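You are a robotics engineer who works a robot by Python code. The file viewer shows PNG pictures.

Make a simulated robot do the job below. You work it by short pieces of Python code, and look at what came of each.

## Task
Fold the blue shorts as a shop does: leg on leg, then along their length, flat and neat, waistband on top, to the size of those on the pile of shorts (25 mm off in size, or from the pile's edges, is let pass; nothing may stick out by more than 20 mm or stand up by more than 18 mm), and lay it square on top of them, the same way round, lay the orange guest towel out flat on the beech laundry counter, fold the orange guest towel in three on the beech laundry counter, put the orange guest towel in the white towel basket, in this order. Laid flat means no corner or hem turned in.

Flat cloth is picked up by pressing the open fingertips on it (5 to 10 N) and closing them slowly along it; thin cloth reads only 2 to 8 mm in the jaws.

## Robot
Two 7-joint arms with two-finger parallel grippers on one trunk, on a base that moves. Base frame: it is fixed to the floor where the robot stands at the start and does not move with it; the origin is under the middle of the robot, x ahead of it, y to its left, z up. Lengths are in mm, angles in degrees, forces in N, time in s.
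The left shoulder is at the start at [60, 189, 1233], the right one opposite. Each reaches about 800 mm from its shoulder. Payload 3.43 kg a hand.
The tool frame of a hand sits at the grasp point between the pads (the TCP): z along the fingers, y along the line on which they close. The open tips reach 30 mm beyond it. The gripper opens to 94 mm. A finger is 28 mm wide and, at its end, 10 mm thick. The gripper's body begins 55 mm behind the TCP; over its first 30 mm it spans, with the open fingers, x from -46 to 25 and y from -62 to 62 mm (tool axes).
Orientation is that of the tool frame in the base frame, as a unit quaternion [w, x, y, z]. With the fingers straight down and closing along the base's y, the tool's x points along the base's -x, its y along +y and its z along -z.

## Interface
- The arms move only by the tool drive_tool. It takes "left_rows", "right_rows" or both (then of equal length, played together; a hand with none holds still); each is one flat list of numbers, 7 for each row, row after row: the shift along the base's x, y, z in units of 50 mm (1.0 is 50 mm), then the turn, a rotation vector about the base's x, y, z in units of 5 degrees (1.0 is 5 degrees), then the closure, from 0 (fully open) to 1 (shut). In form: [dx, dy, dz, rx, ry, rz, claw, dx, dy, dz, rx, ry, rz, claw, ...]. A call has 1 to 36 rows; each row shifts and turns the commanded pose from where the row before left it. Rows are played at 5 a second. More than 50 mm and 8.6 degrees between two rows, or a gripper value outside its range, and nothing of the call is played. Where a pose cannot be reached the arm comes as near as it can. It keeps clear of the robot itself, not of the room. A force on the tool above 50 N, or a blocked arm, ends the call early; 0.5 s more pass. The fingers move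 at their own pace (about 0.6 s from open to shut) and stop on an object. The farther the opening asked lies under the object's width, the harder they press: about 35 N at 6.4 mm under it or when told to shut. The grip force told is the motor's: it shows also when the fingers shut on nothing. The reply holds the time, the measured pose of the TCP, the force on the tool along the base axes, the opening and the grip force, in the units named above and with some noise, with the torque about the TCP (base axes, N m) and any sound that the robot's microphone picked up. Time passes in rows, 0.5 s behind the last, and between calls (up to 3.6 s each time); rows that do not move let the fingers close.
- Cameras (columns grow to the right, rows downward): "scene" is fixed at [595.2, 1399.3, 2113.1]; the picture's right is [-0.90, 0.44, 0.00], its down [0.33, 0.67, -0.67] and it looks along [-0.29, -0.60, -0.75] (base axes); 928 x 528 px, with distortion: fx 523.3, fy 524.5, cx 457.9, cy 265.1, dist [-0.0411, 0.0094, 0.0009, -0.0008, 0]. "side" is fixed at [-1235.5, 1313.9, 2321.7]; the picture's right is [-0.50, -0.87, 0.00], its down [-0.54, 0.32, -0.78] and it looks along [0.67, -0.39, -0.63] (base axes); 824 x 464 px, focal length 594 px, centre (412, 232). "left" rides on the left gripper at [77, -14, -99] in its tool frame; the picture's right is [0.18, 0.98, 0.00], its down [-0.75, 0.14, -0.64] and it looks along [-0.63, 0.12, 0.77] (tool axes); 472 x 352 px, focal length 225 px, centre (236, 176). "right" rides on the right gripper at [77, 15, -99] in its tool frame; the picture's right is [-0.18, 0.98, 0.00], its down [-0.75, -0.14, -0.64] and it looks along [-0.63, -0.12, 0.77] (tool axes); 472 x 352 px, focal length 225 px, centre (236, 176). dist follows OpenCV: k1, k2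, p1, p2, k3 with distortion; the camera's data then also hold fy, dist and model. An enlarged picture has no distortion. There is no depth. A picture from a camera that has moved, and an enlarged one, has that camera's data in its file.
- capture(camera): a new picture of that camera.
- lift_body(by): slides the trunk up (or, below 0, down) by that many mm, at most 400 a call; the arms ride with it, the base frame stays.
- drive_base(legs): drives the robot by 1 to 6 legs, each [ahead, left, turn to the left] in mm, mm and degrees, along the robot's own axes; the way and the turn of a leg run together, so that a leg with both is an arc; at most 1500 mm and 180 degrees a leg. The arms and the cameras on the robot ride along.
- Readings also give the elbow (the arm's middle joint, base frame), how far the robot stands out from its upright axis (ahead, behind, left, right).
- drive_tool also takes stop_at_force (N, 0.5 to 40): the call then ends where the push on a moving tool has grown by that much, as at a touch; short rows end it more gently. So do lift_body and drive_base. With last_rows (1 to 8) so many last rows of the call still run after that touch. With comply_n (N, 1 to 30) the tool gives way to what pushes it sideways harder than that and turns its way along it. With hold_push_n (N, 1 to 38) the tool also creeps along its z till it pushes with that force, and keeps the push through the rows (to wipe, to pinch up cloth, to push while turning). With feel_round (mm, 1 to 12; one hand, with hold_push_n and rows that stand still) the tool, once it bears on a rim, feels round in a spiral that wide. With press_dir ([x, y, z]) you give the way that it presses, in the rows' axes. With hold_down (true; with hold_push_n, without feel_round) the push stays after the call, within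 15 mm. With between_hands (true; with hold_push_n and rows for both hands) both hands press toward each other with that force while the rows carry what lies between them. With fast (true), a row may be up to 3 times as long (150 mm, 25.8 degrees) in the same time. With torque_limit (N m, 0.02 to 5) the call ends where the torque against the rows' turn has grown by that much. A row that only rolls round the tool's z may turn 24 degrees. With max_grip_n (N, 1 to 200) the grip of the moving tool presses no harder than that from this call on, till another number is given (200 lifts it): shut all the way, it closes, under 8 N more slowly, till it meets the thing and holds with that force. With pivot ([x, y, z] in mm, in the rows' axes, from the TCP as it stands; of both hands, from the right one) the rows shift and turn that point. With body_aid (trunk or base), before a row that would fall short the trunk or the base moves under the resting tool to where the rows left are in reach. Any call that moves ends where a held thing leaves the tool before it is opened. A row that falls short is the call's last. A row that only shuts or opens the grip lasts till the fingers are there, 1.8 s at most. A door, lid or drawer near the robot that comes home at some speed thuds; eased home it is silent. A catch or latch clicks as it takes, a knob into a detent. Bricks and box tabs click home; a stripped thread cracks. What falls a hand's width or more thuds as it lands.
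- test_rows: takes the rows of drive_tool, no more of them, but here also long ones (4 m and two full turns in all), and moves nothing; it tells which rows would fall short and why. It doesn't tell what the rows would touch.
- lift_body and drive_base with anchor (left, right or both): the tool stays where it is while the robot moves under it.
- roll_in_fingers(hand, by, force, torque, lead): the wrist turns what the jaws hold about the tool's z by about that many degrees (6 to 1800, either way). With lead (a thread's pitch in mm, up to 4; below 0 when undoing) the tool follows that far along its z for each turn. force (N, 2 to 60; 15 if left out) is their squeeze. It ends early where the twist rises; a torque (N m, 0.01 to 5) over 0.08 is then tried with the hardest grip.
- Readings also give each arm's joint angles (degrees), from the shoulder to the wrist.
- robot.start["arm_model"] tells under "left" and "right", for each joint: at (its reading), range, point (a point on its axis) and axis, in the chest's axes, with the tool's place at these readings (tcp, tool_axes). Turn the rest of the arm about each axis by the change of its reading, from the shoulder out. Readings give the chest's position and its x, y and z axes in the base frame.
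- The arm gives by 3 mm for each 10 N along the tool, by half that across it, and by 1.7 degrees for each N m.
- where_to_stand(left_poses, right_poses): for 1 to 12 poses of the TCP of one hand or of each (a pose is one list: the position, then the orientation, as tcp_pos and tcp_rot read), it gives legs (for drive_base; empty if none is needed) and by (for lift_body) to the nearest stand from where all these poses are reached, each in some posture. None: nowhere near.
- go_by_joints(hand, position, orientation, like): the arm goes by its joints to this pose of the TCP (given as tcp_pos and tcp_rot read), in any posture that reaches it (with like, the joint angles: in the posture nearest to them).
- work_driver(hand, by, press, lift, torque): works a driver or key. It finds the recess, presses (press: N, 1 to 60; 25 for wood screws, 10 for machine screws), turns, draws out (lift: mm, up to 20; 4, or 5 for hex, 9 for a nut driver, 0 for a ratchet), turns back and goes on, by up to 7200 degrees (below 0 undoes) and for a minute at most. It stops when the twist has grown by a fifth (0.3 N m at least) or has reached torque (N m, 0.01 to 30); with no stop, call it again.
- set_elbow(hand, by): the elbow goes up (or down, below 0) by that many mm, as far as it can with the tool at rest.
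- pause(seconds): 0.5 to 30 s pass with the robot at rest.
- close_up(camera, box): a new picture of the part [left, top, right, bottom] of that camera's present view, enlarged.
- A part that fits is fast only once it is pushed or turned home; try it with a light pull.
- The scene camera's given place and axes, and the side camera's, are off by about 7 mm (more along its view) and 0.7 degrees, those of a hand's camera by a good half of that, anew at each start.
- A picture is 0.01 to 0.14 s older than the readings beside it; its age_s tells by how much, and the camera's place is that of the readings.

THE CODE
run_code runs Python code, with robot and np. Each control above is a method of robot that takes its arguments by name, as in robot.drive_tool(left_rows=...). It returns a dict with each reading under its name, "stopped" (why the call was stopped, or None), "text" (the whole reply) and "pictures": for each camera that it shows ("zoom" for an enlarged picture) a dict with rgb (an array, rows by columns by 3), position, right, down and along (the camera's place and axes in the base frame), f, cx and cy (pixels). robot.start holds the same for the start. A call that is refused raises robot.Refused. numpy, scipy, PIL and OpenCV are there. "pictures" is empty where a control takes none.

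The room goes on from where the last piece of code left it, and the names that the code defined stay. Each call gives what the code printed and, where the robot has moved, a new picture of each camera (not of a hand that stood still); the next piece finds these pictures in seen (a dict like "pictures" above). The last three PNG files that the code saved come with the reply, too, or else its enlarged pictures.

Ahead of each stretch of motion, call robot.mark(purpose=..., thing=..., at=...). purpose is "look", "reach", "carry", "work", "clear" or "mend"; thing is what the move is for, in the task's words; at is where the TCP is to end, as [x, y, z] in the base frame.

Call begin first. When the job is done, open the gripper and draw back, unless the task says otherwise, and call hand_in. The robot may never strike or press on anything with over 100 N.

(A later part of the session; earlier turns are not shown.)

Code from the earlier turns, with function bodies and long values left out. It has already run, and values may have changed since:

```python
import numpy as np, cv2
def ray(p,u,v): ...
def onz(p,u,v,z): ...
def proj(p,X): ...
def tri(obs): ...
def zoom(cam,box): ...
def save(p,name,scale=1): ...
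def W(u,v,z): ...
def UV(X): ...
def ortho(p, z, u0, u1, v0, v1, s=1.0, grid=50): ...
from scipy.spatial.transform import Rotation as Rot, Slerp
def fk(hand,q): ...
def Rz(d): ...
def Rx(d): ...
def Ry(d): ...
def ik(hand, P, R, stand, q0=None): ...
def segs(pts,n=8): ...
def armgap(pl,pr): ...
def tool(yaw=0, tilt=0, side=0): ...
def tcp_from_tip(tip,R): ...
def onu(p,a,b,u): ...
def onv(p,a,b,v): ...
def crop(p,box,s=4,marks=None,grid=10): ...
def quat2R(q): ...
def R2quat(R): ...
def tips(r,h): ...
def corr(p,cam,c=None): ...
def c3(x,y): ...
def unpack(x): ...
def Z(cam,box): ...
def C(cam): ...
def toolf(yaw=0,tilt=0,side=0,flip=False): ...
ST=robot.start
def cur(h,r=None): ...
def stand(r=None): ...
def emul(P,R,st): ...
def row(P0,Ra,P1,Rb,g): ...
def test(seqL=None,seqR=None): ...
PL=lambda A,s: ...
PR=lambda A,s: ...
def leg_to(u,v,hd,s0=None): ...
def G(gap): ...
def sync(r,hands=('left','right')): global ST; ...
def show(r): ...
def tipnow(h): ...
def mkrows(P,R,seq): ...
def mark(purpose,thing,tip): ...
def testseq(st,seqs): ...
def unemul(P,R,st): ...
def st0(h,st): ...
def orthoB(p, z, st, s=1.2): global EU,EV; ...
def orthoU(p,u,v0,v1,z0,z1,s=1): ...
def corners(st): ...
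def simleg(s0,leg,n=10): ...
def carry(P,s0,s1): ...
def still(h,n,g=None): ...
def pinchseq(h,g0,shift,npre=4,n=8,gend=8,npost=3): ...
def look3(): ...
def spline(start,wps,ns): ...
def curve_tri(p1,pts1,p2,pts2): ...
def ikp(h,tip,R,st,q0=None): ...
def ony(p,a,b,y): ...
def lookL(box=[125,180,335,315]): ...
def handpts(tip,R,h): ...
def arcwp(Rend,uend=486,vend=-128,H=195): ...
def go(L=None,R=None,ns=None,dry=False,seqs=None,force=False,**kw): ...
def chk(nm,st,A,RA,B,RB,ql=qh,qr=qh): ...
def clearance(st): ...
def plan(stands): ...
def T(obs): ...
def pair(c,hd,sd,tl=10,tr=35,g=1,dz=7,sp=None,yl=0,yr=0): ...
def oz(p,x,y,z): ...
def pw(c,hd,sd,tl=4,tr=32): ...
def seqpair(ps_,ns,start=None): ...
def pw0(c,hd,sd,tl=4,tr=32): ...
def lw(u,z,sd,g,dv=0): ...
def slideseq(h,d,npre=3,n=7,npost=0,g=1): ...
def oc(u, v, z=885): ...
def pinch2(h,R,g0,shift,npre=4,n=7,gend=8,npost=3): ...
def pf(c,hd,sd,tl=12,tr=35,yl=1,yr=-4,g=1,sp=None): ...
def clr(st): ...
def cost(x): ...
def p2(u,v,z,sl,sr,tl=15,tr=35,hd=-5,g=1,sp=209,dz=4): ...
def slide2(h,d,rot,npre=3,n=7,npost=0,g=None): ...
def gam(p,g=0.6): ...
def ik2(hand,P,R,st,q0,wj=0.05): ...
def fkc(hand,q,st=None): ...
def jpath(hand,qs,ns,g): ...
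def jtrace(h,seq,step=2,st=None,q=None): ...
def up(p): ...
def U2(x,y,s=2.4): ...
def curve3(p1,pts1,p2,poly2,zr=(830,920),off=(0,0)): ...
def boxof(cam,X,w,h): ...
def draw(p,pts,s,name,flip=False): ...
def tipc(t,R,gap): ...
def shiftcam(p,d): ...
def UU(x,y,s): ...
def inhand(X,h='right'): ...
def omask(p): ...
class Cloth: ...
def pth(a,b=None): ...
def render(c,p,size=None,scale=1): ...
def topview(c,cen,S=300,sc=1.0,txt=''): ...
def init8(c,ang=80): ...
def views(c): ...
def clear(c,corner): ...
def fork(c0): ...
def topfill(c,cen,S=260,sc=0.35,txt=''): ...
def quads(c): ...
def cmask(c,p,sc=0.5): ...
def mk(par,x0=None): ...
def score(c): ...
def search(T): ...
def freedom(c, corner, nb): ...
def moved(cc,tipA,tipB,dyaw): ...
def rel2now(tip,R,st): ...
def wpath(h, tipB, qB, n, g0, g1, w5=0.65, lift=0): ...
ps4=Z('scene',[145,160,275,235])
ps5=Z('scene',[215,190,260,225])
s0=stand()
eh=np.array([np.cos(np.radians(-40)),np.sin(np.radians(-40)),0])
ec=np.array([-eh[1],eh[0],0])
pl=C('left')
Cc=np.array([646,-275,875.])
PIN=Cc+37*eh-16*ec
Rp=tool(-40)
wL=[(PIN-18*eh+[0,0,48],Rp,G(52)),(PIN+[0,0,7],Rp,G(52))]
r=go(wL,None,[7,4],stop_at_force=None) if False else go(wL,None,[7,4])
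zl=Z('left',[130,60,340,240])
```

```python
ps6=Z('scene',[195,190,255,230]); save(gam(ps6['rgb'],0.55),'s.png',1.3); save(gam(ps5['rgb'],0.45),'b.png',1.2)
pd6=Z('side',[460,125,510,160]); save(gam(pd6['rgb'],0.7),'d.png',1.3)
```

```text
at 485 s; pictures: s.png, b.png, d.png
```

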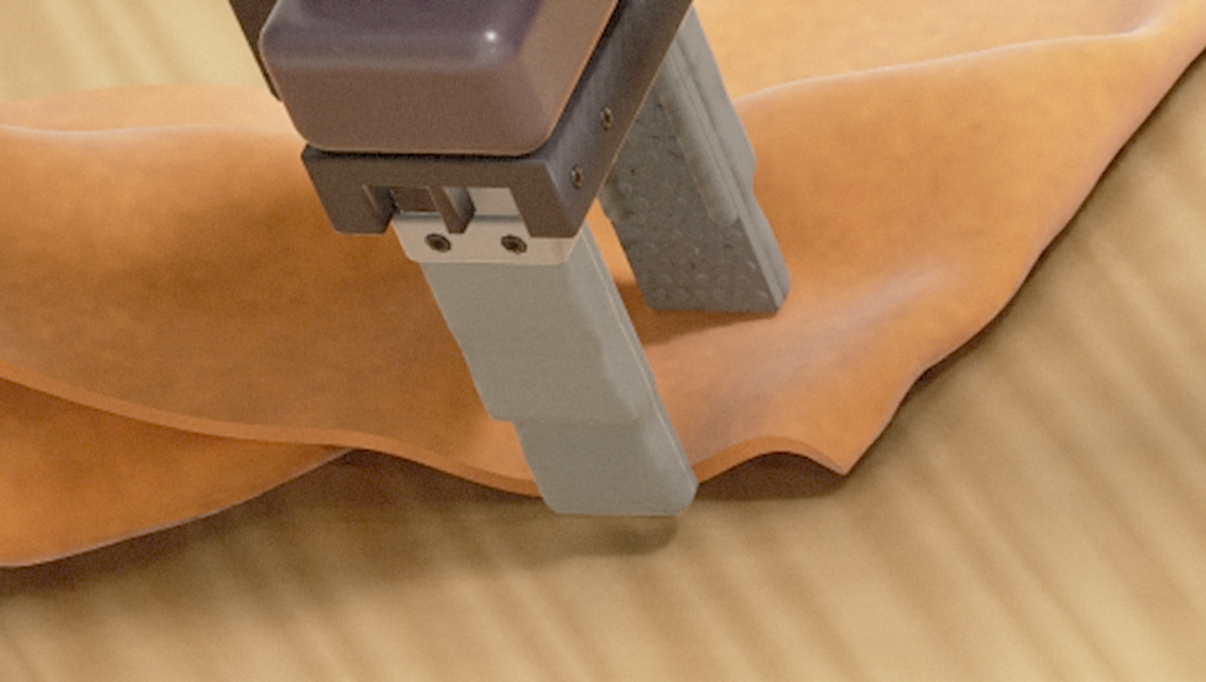

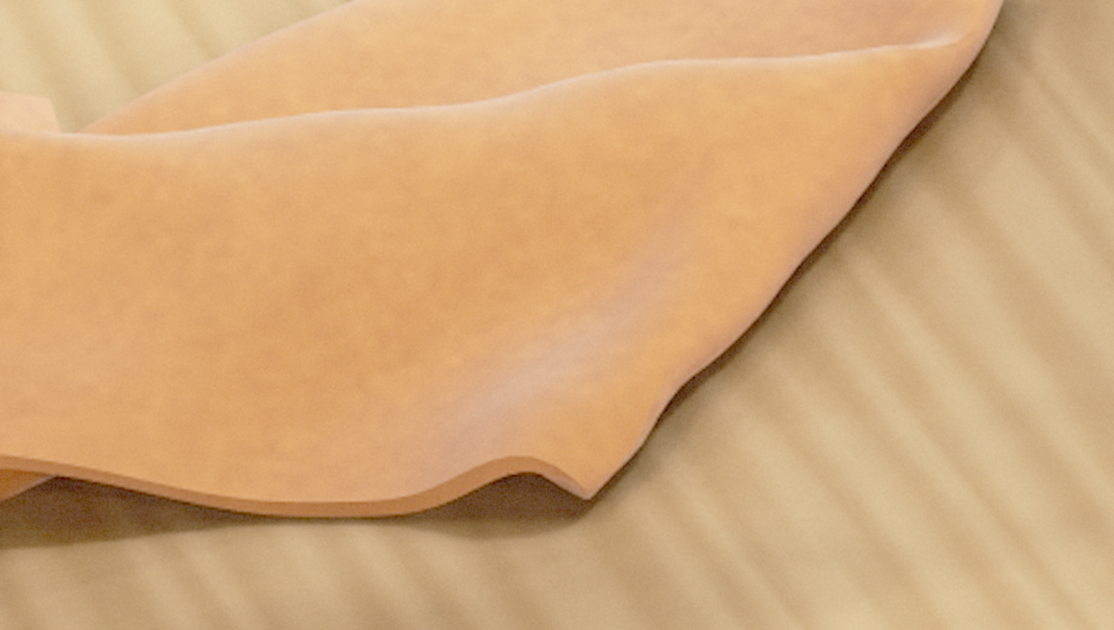

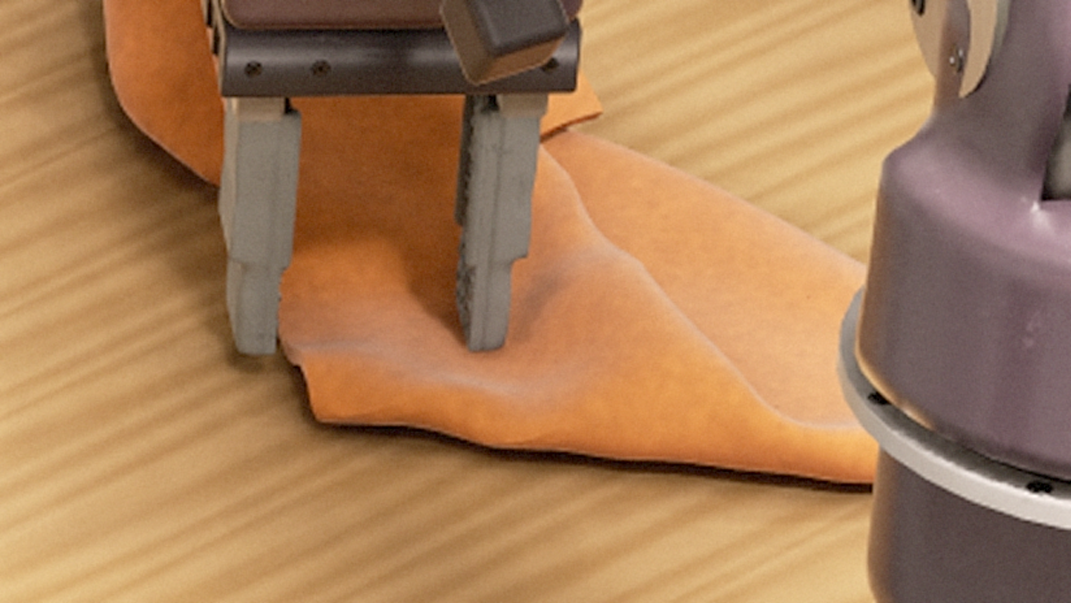

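```python
P,R=cur('left'); sq=[(P+ec*22*k/5,R,G(52)) for k in range(1,6)]+[(P+ec*22,R,G(52))]*3
mark('work','orange guest towel',P+ec*22)
r=go(seqs={'left':sq},hold_push_n=5,press_dir=[0,0,-1])
ps6=Z('scene',[195,190,255,230]); save(gam(ps6['rgb'],0.55),'s.png',1.3)
zl=Z('left',[130,60,340,240]); save(up(zl),'a.png',2)
```

```text
left rows 8 max step 4 mm 0.0 deg
t 487.0 stopped: None stand [ 159.  -228.6    1.6 1288.9]
  left tip [ 678.5 -295.1  882.3] z [-0.0, -0.0, -1.0] y [0.64, 0.76, -0.0] gap 51.5 F [-1.8  0.1  5.4] q [-30.0, 90.0, -14.0, 61.0, 0.0, 43.0, -11.0]
  right tip [ 847.3 -460.6 1027.3] z [0.49, -0.38, -0.79] y [-0.62, 0.48, -0.62] gap 7.0 F [-0.6  0.  -2.3] q [-3.0, 60.0, 11.0, 66.0, -64.0, 28.0, 7.0]
   left joints allow a turn about the tool's z of: [160.0, -180.0] | stops so far: 1
at 487 s; pictures: scene, left, side, s.png, a.png
```

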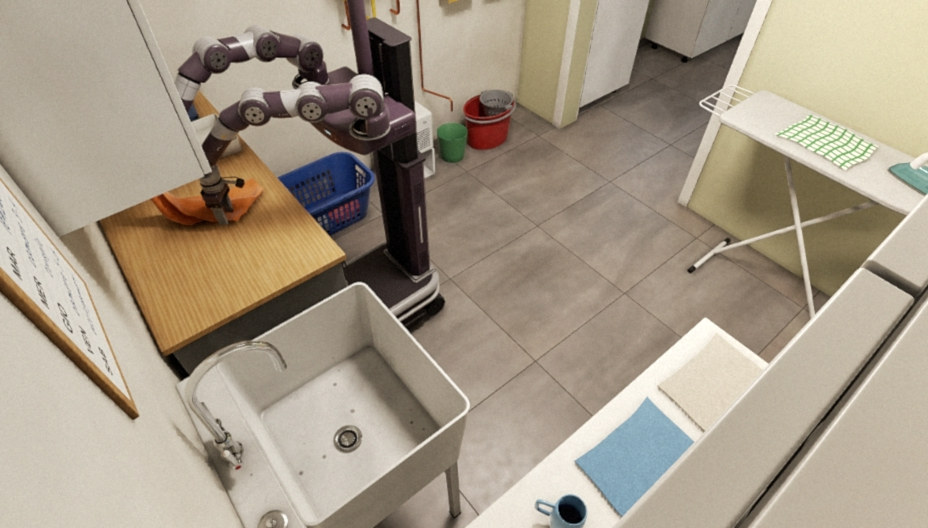

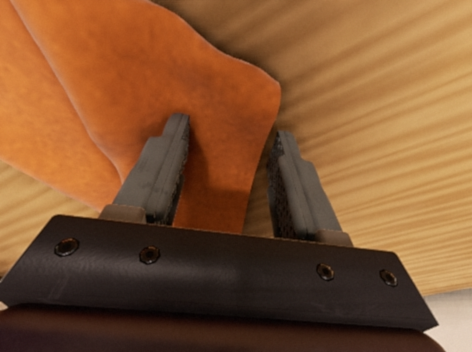

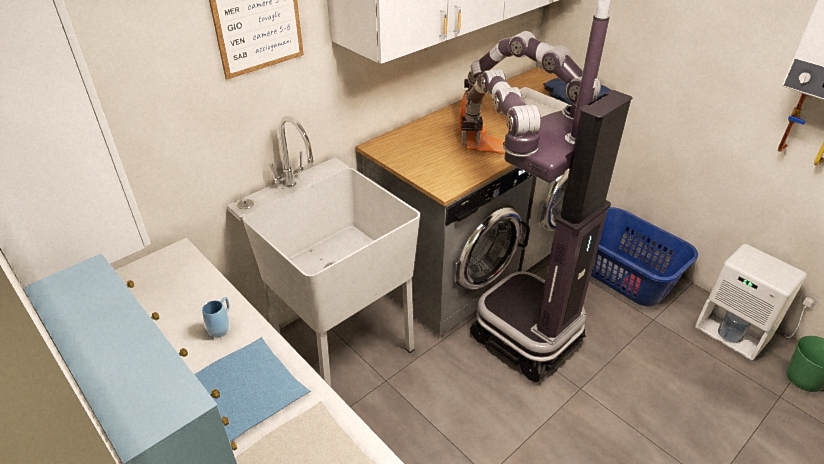

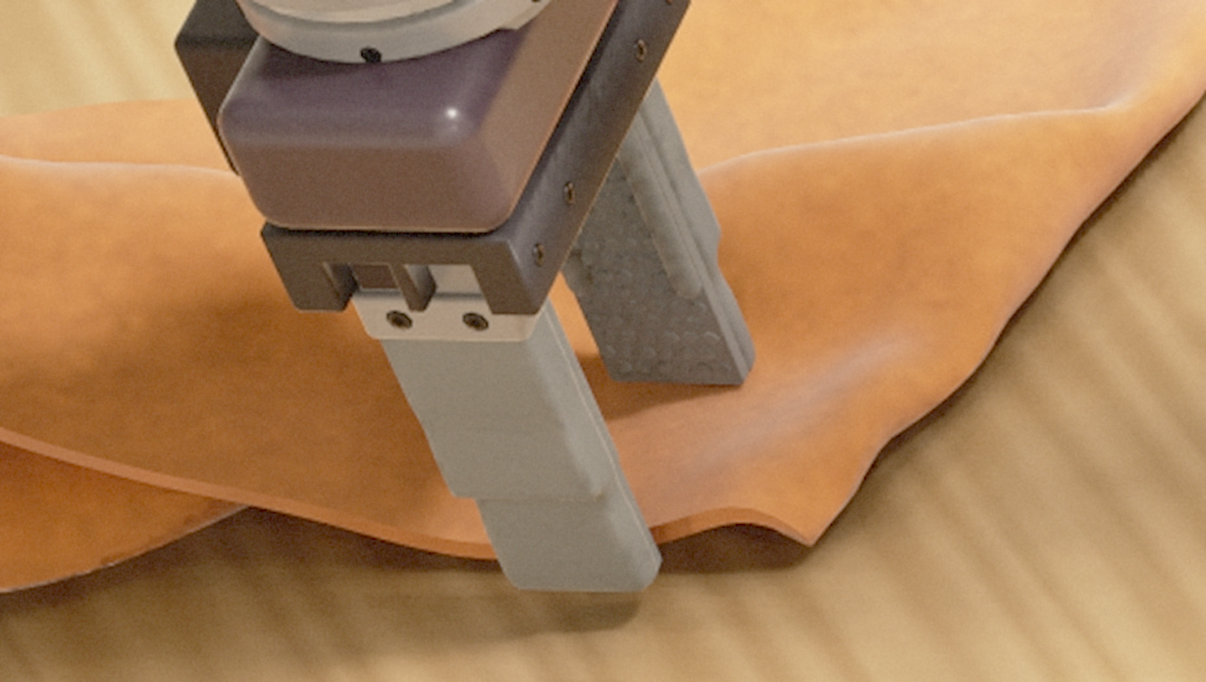

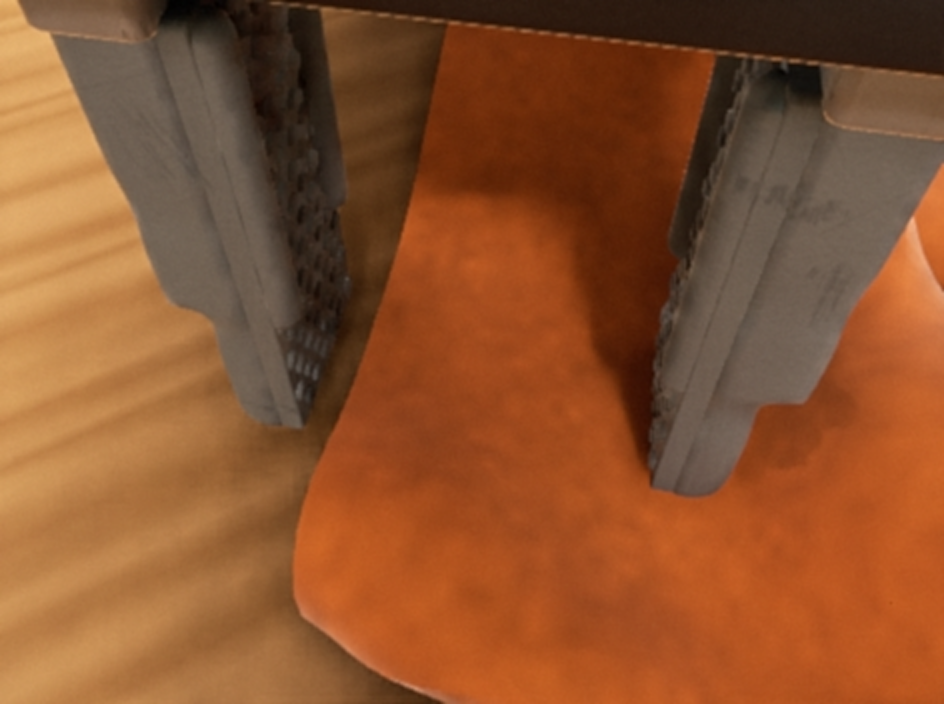

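```python
ps7=Z('scene',[160,175,270,235]); ims=[]
t_,R_,_=tipnow('left'); t_=cur('left')[0]+30*R_[:,2]
for p in (ps4,ps7):
    o=ortho(p,878,560,820,-420,-220,3,grid=20)
    for sg in (-1,1):
        pts=np.array([t_+ec*sg*a+eh*b for a,b in ((26,-14),(36,-14),(36,14),(26,14))]); cv2.polylines(o,[np.c_[(-220-pts[:,1])*3,(820-pts[:,0])*3].astype(np.int32)],True,(0,255,255),1)
    ims.append(gam(o,0.7))
save(np.hstack(ims),'o.png')
```

```text
at 487 s; pictures: o.png
```

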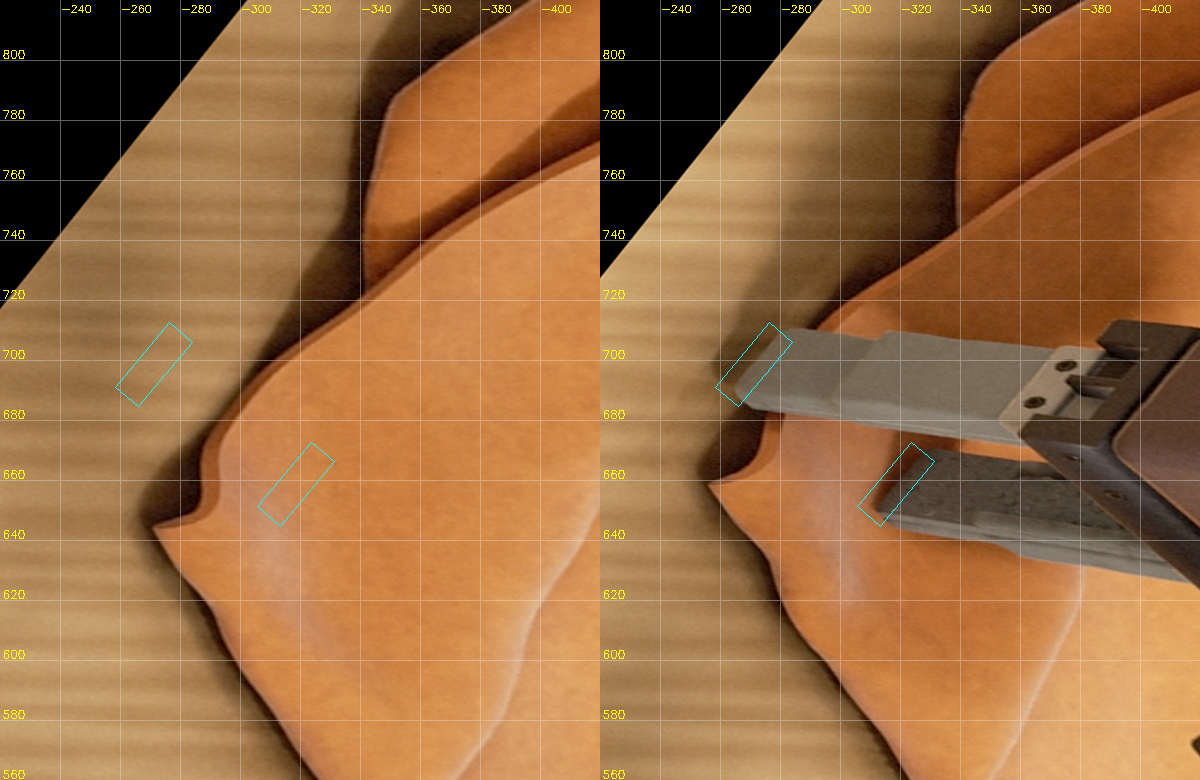

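```python
mark('reach','orange guest towel',cur('left')[0]+ec*12)
r=go(seqs={'left':pinchseq('left',52,ec*12,npre=1,n=8,gend=12,npost=3)},hold_push_n=6,press_dir=[0,0,-1])
ps6=Z('scene',[195,190,255,230]); save(gam(ps6['rgb'],0.7),'s.png',1.3)
zl=Z('left',[130,60,340,240]); save(up(zl),'a.png',2)
```

```text
left rows 12 max step 2 mm 0.0 deg
t 494.3 stopped: None stand [ 159.  -228.6    1.6 1288.8]
  left tip [ 686.3 -286.1  881.9] z [0.0, -0.0, -1.0] y [0.65, 0.76, 0.0] gap 6.2 F [-0.2 -0.4  6.2] q [-29.0, 90.0, -14.0, 60.0, 0.0, 43.0, -12.0]
  right tip [ 847.3 -460.7 1027.2] z [0.49, -0.38, -0.79] y [-0.62, 0.48, -0.62] gap 7.0 F [-0.6  0.  -2.4] q [-3.0, 60.0, 11.0, 66.0, -64.0, 28.0, 7.0]
   left joints allow a turn about the tool's z of: [160.0, -180.0] | stops so far: 1
at 494 s; pictures: scene, left, side, s.png, a.png
```

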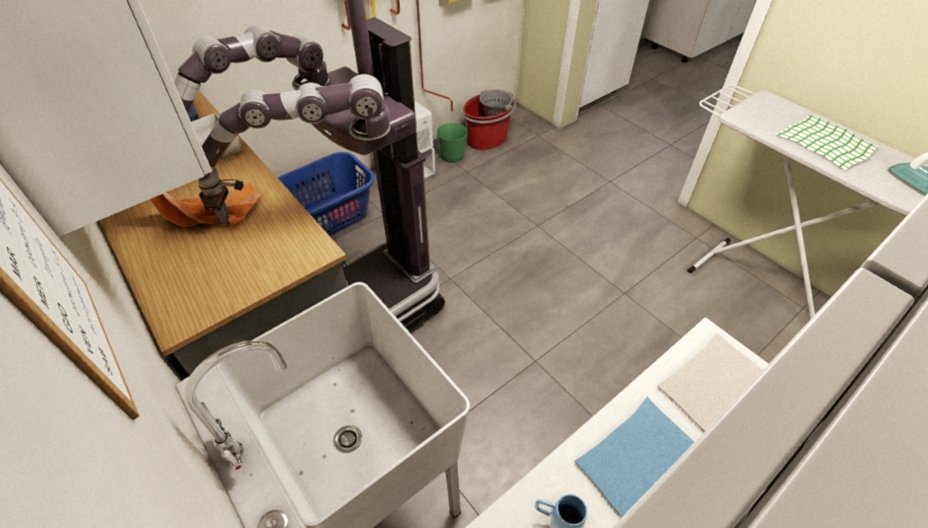

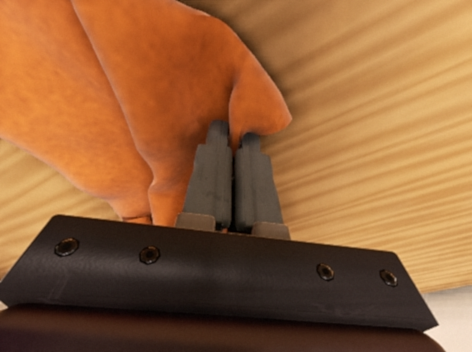

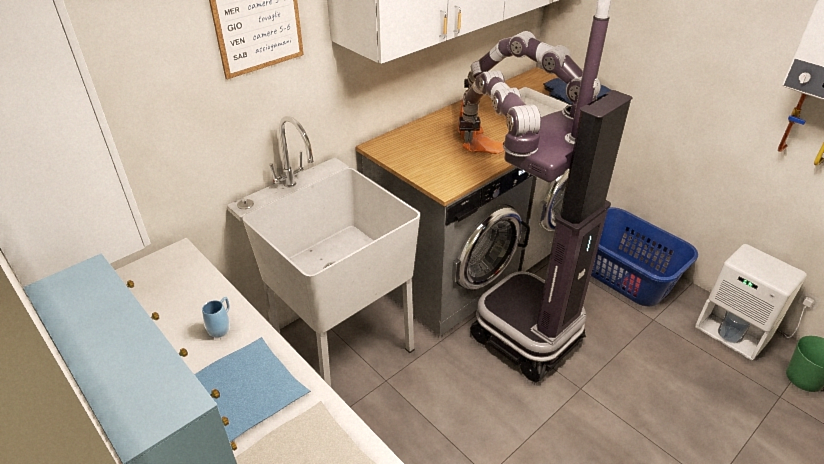

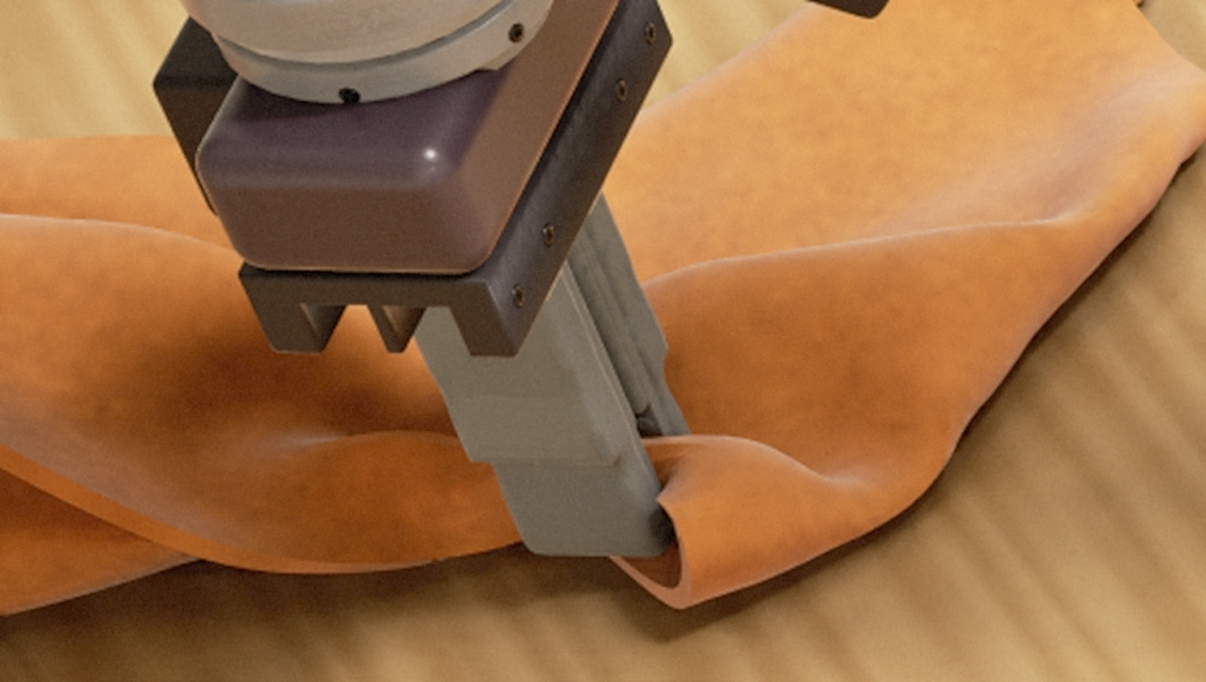

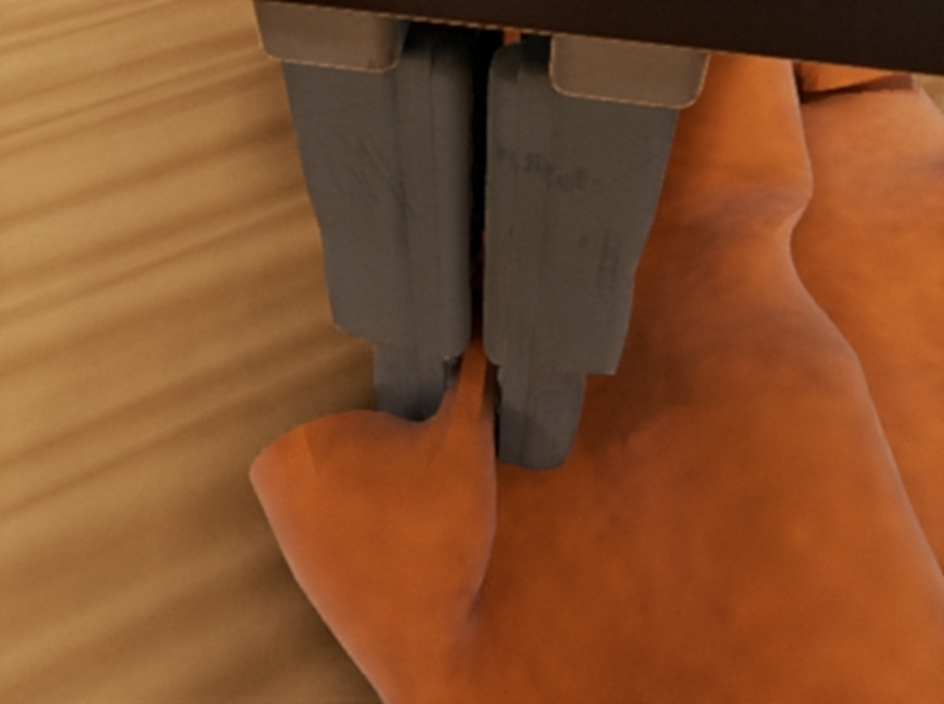

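```python
RLh=Rz(-90)@tool(0,0,10); RRh=Rz(-90)@tool(180,-18,-12)
print(np.round(RRh[:,2],2),np.round(RRh[:,0],2))
tl_,Rl_,_=tipnow('left'); tr_,Rr_,_=tipnow('right')
mid=lambda A,B,t:Slerp([0,1],Rot.from_matrix([A,B]))(t).as_matrix()
wL=[(tl_+[-8,12,45],mid(Rl_,RLh,0.1),1.0),((600,-140,1085),mid(Rl_,RLh,0.6),1.0),((485,-65,1245),RLh,1.0)]
wR=[(tr_+[-35,5,15],mid(Rr_,RRh,0.1),1.0),((660,-425,1120),mid(Rr_,RRh,0.6),1.0),((485,-405,1245),RRh,1.0)]
ns=[4,9,11]; sL=spline(tipnow('left'),wL,ns); sR=spline(tipnow('right'),wR,ns)
print([int(np.linalg.norm((a[0]+15*a[1][:,2])-(b[0]+10*b[1][:,2]))) for a,b in zip(sL,sR)])
jtrace('left',sL,4); jtrace('right',sR,4); print([ (P-205*R[:,2]).round().astype(int).tolist() for P,R,g in sR[::4]])
go(wL,wR,ns,dry=True)
```

```text
[ 0.2 -0.3 -0.9] [-0.1 -0.9  0.3]
[263, 257, 250, 243, 239, 239, 241, 246, 254, 262, 271, 280, 286, 291, 296, 301, 306, 311, 316, 320, 324, 328, 331, 333]
left 4 0.0 [-29, 81, -13, 72, -1, 40, -17]
left 8 0.0 [-25, 63, -13, 96, -4, 31, -29]
left 12 0.0 [-19, 45, -12, 117, -6, 26, -44]
left 16 0.0 [-15, 28, -13, 130, -5, 28, -57]
left 20 0.0 [-12, 12, -14, 138, -4, 36, -70]
left 24 0.0 [-8, 1, -15, 141, -2, 43, -82]
right 4 0.0 [-4, 53, 12, 76, -67, 26, 8]
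right 8 0.0 [-5, 41, 13, 91, -65, 25, 1]
right 12 0.0 [-8, 28, 13, 106, -58, 26, -11]
right 16 0.0 [-11, 13, 13, 119, -47, 30, -25]
right 20 0.0 [-15, -3, 12, 127, -35, 40, -39]
right 24 0.0 [-19, -12, 11, 130, -28, 51, -50]
[[728, -372, 1216], [694, -369, 1240], [641, -361, 1282], [583, -351, 1329], [521, -343, 1383], [462, -336, 1437]]
{'left': [28.8, 2.8], 'right': [23.3, 2.4]} every row is in reach
at 494 s; pictures: scene, side
```

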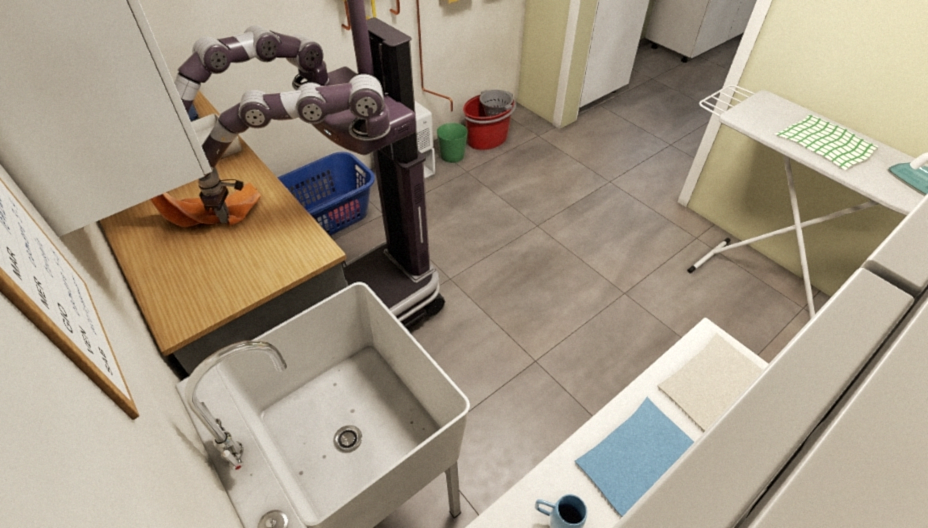

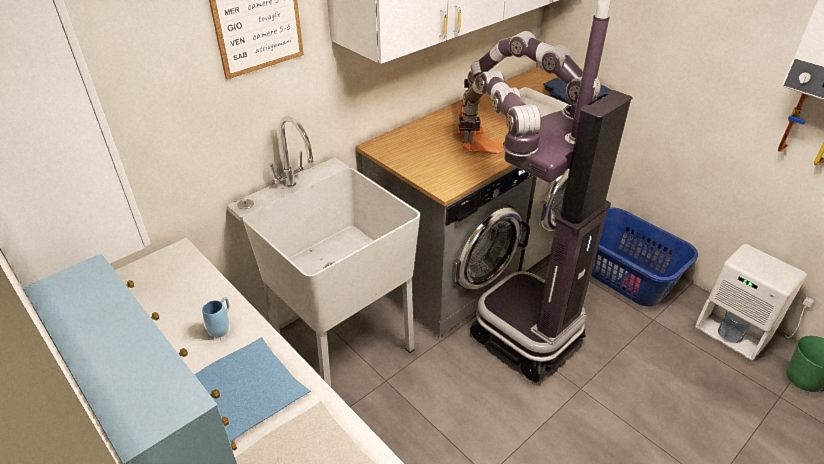

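```python
RLh=Rz(-90)@tool(0,0,4); RRh=Rz(-90)@tool(180,-12,-6)
wL=[(tl_+[-8,12,45],mid(Rl_,RLh,0.1),1.0),((595,-140,1085),mid(Rl_,RLh,0.6),1.0),((468,-65,1232),RLh,1.0)]
wR=[(tr_+[-35,5,15],mid(Rr_,RRh,0.1),1.0),((650,-425,1115),mid(Rr_,RRh,0.6),1.0),((468,-402,1232),RRh,1.0)]
ns=[4,9,12]; sL=spline(tipnow('left'),wL,ns); sR=spline(tipnow('right'),wR,ns)
jtrace('left',sL,12); jtrace('right',sR,12)
mark('work','orange guest towel',tcp_from_tip((468,-65,1232),RLh))
r=go(wL,wR,ns)
```

```text
left 12 0.0 [-18, 45, -12, 115, -2, 30, -49]
left 24 0.0 [-9, 4, -14, 141, -1, 46, -81]
left 25 0.0 [-8, 3, -15, 141, -1, 47, -83]
right 12 0.0 [-6, 27, 13, 107, -47, 24, -23]
right 24 0.0 [-14, -11, 11, 130, -18, 48, -61]
right 25 0.0 [-14, -12, 11, 130, -17, 50, -63]
left rows 25 max step 29 mm 2.8 deg
right rows 25 max step 22 mm 2.6 deg
t 499.8 stopped: None stand [ 159.  -228.6    1.6 1288.8]
  left tip [ 466.7  -63.7 1231.5] z [0.08, -0.0, -1.0] y [1.0, 0.0, 0.08] gap 6.2 F [-0.7 -2.9  0.6] q [-8.0, 1.0, -12.0, 140.0, -1.0, 46.0, -83.0]
  right tip [ 465.8 -400.5 1233. ] z [0.1, -0.21, -0.97] y [-0.99, -0.0, -0.1] gap 7.0 F [-0.2  3.3 -1.3] q [-14.0, -7.0, 1.0, 136.0, -18.0, 49.0, -62.0]
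   left joints allow a turn about the tool's z of: [90.0, -250.0] | right joints allow a turn about the tool's z of: [230.0, -110.0] | stops so far: 1
at 500 s; pictures: scene, right, left, side
```

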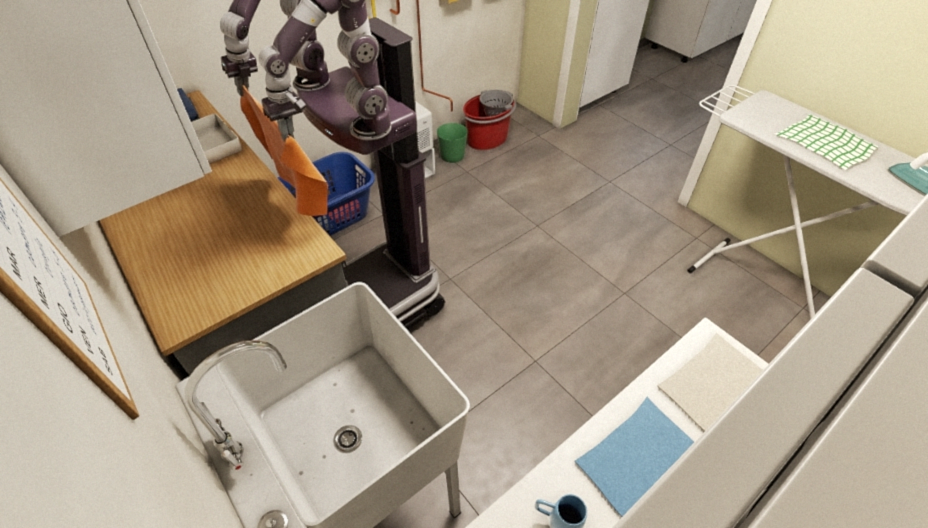

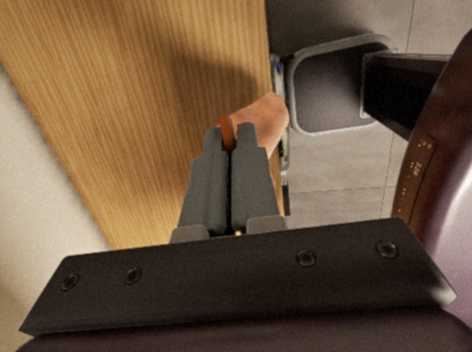

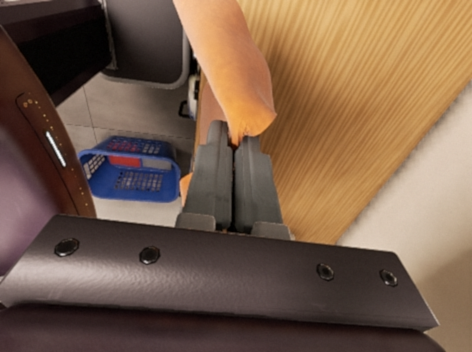

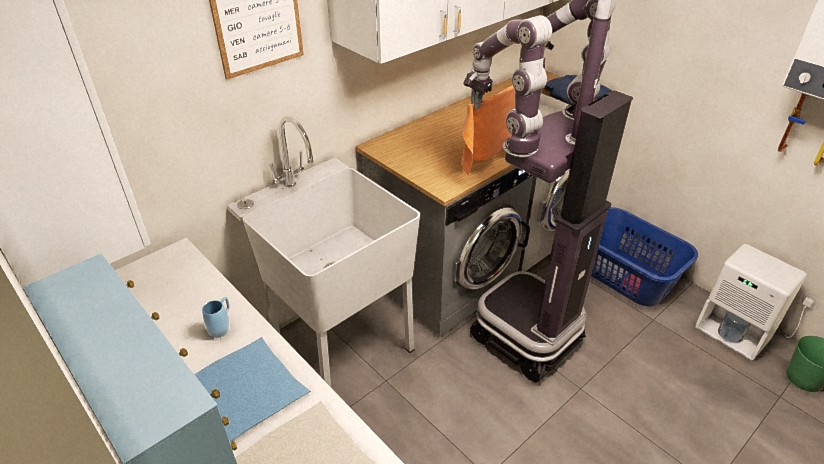

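```python
ps6=Z('scene',[215,70,365,230]); save(ps6,'s.png',1.4); pd6=Z('side',[440,75,540,185]); save(pd6,'d.png',1.5)
pl=C('left'); pr=C('right'); save(np.hstack([pl['rgb'],pr['rgb']]),'a.png',1.5)
```

```text
at 503 s; pictures: s.png, d.png, a.png
```

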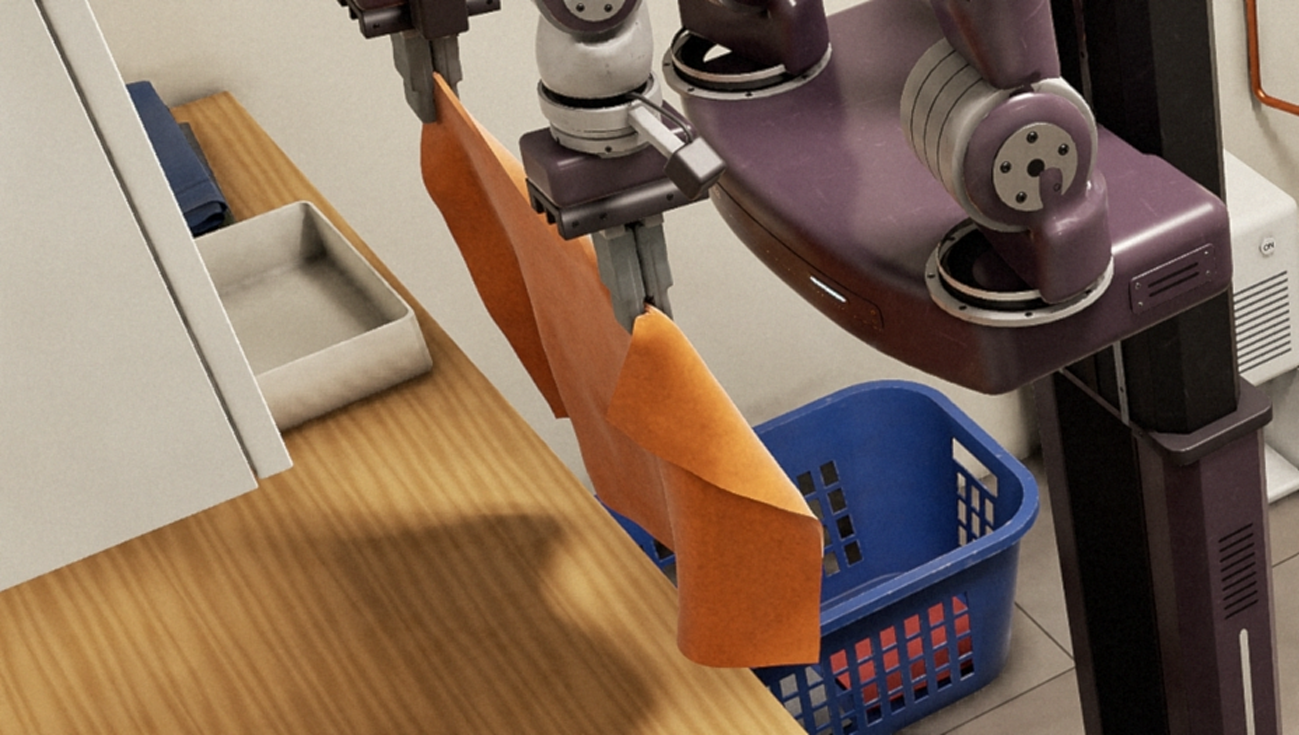

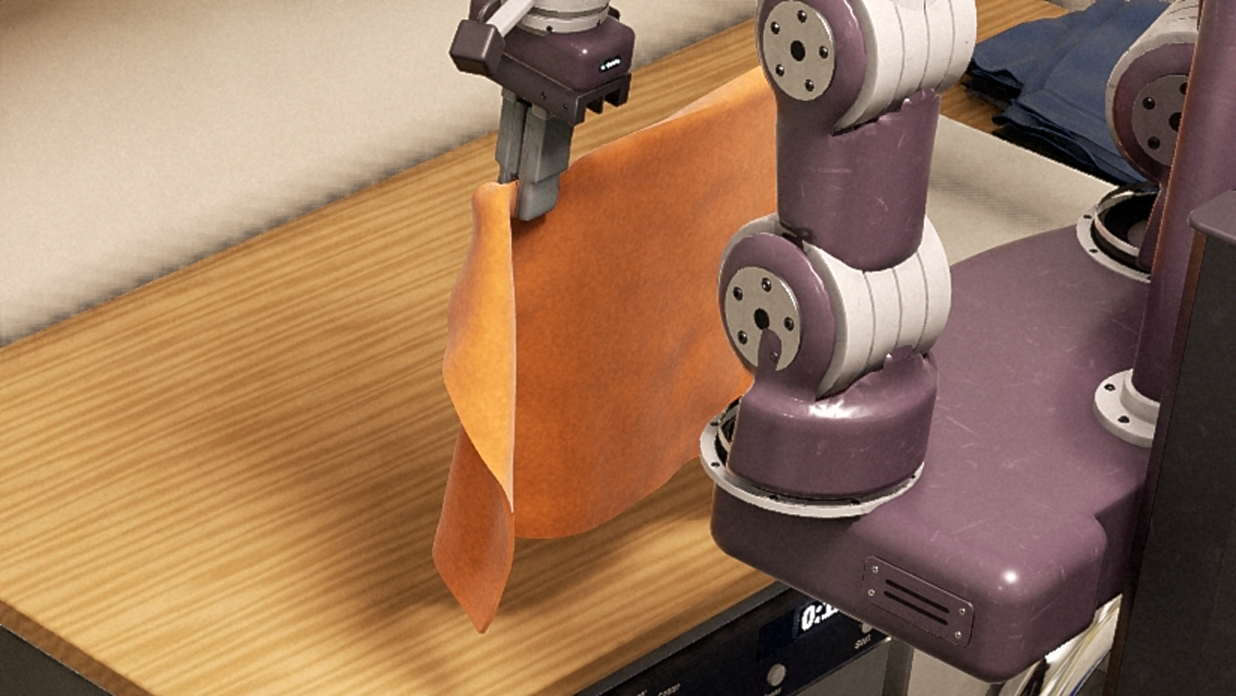

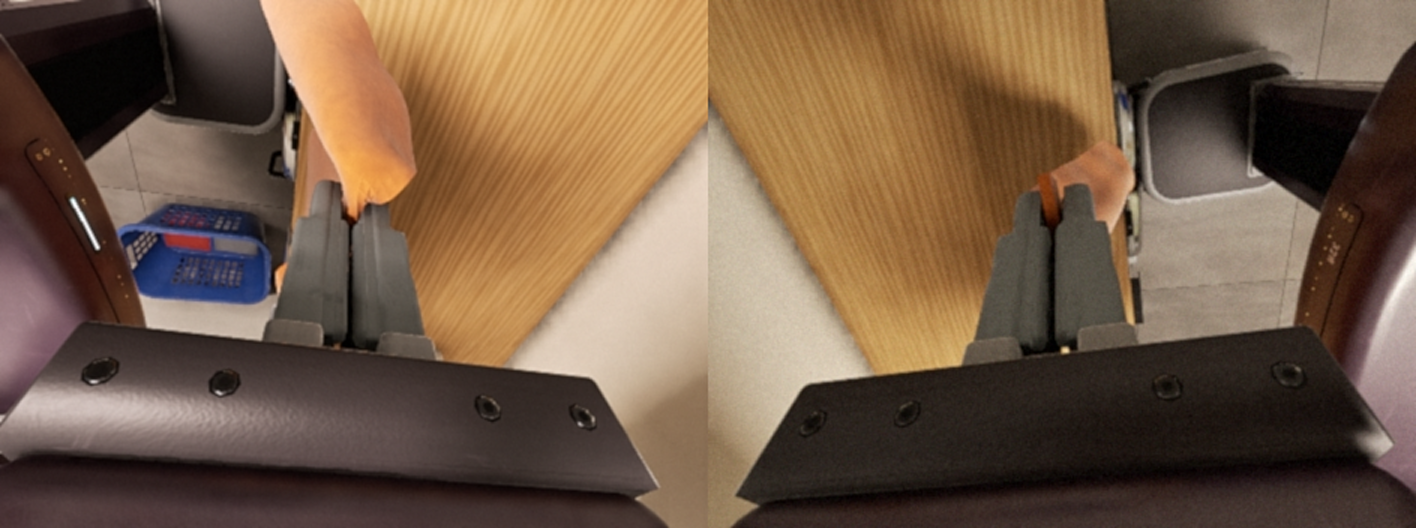

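```python
ps6=Z('scene',[215,70,365,230]); pd6=Z('side',[440,75,540,185])
ps8=Z('scene',[255,120,345,225]); pd8=Z('side',[445,95,505,182]); save(ps8,'s.png',1.4); save(pd8,'d.png',1.5)
zl=Z('left',[130,0,320,160]); zr=Z('right',[170,50,320,190]); save(np.hstack([zl['rgb'],zr['rgb']]),'a.png',1.5)
show(ST)
```

```text
t 499.8 stopped: None stand [ 159.  -228.6    1.6 1288.8]
  left tip [ 466.7  -63.7 1231.5] z [0.08, -0.0, -1.0] y [1.0, 0.0, 0.08] gap 6.2 F [-0.7 -2.9  0.6] q [-8.0, 1.0, -12.0, 140.0, -1.0, 46.0, -83.0]
  right tip [ 465.8 -400.5 1233. ] z [0.1, -0.21, -0.97] y [-0.99, -0.0, -0.1] gap 7.0 F [-0.2  3.3 -1.3] q [-14.0, -7.0, 1.0, 136.0, -18.0, 49.0, -62.0]
   left joints allow a turn about the tool's z of: [90.0, -250.0] | right joints allow a turn about the tool's z of: [230.0, -110.0] | stops so far: 1
at 503 s; pictures: s.png, d.png, a.png
```

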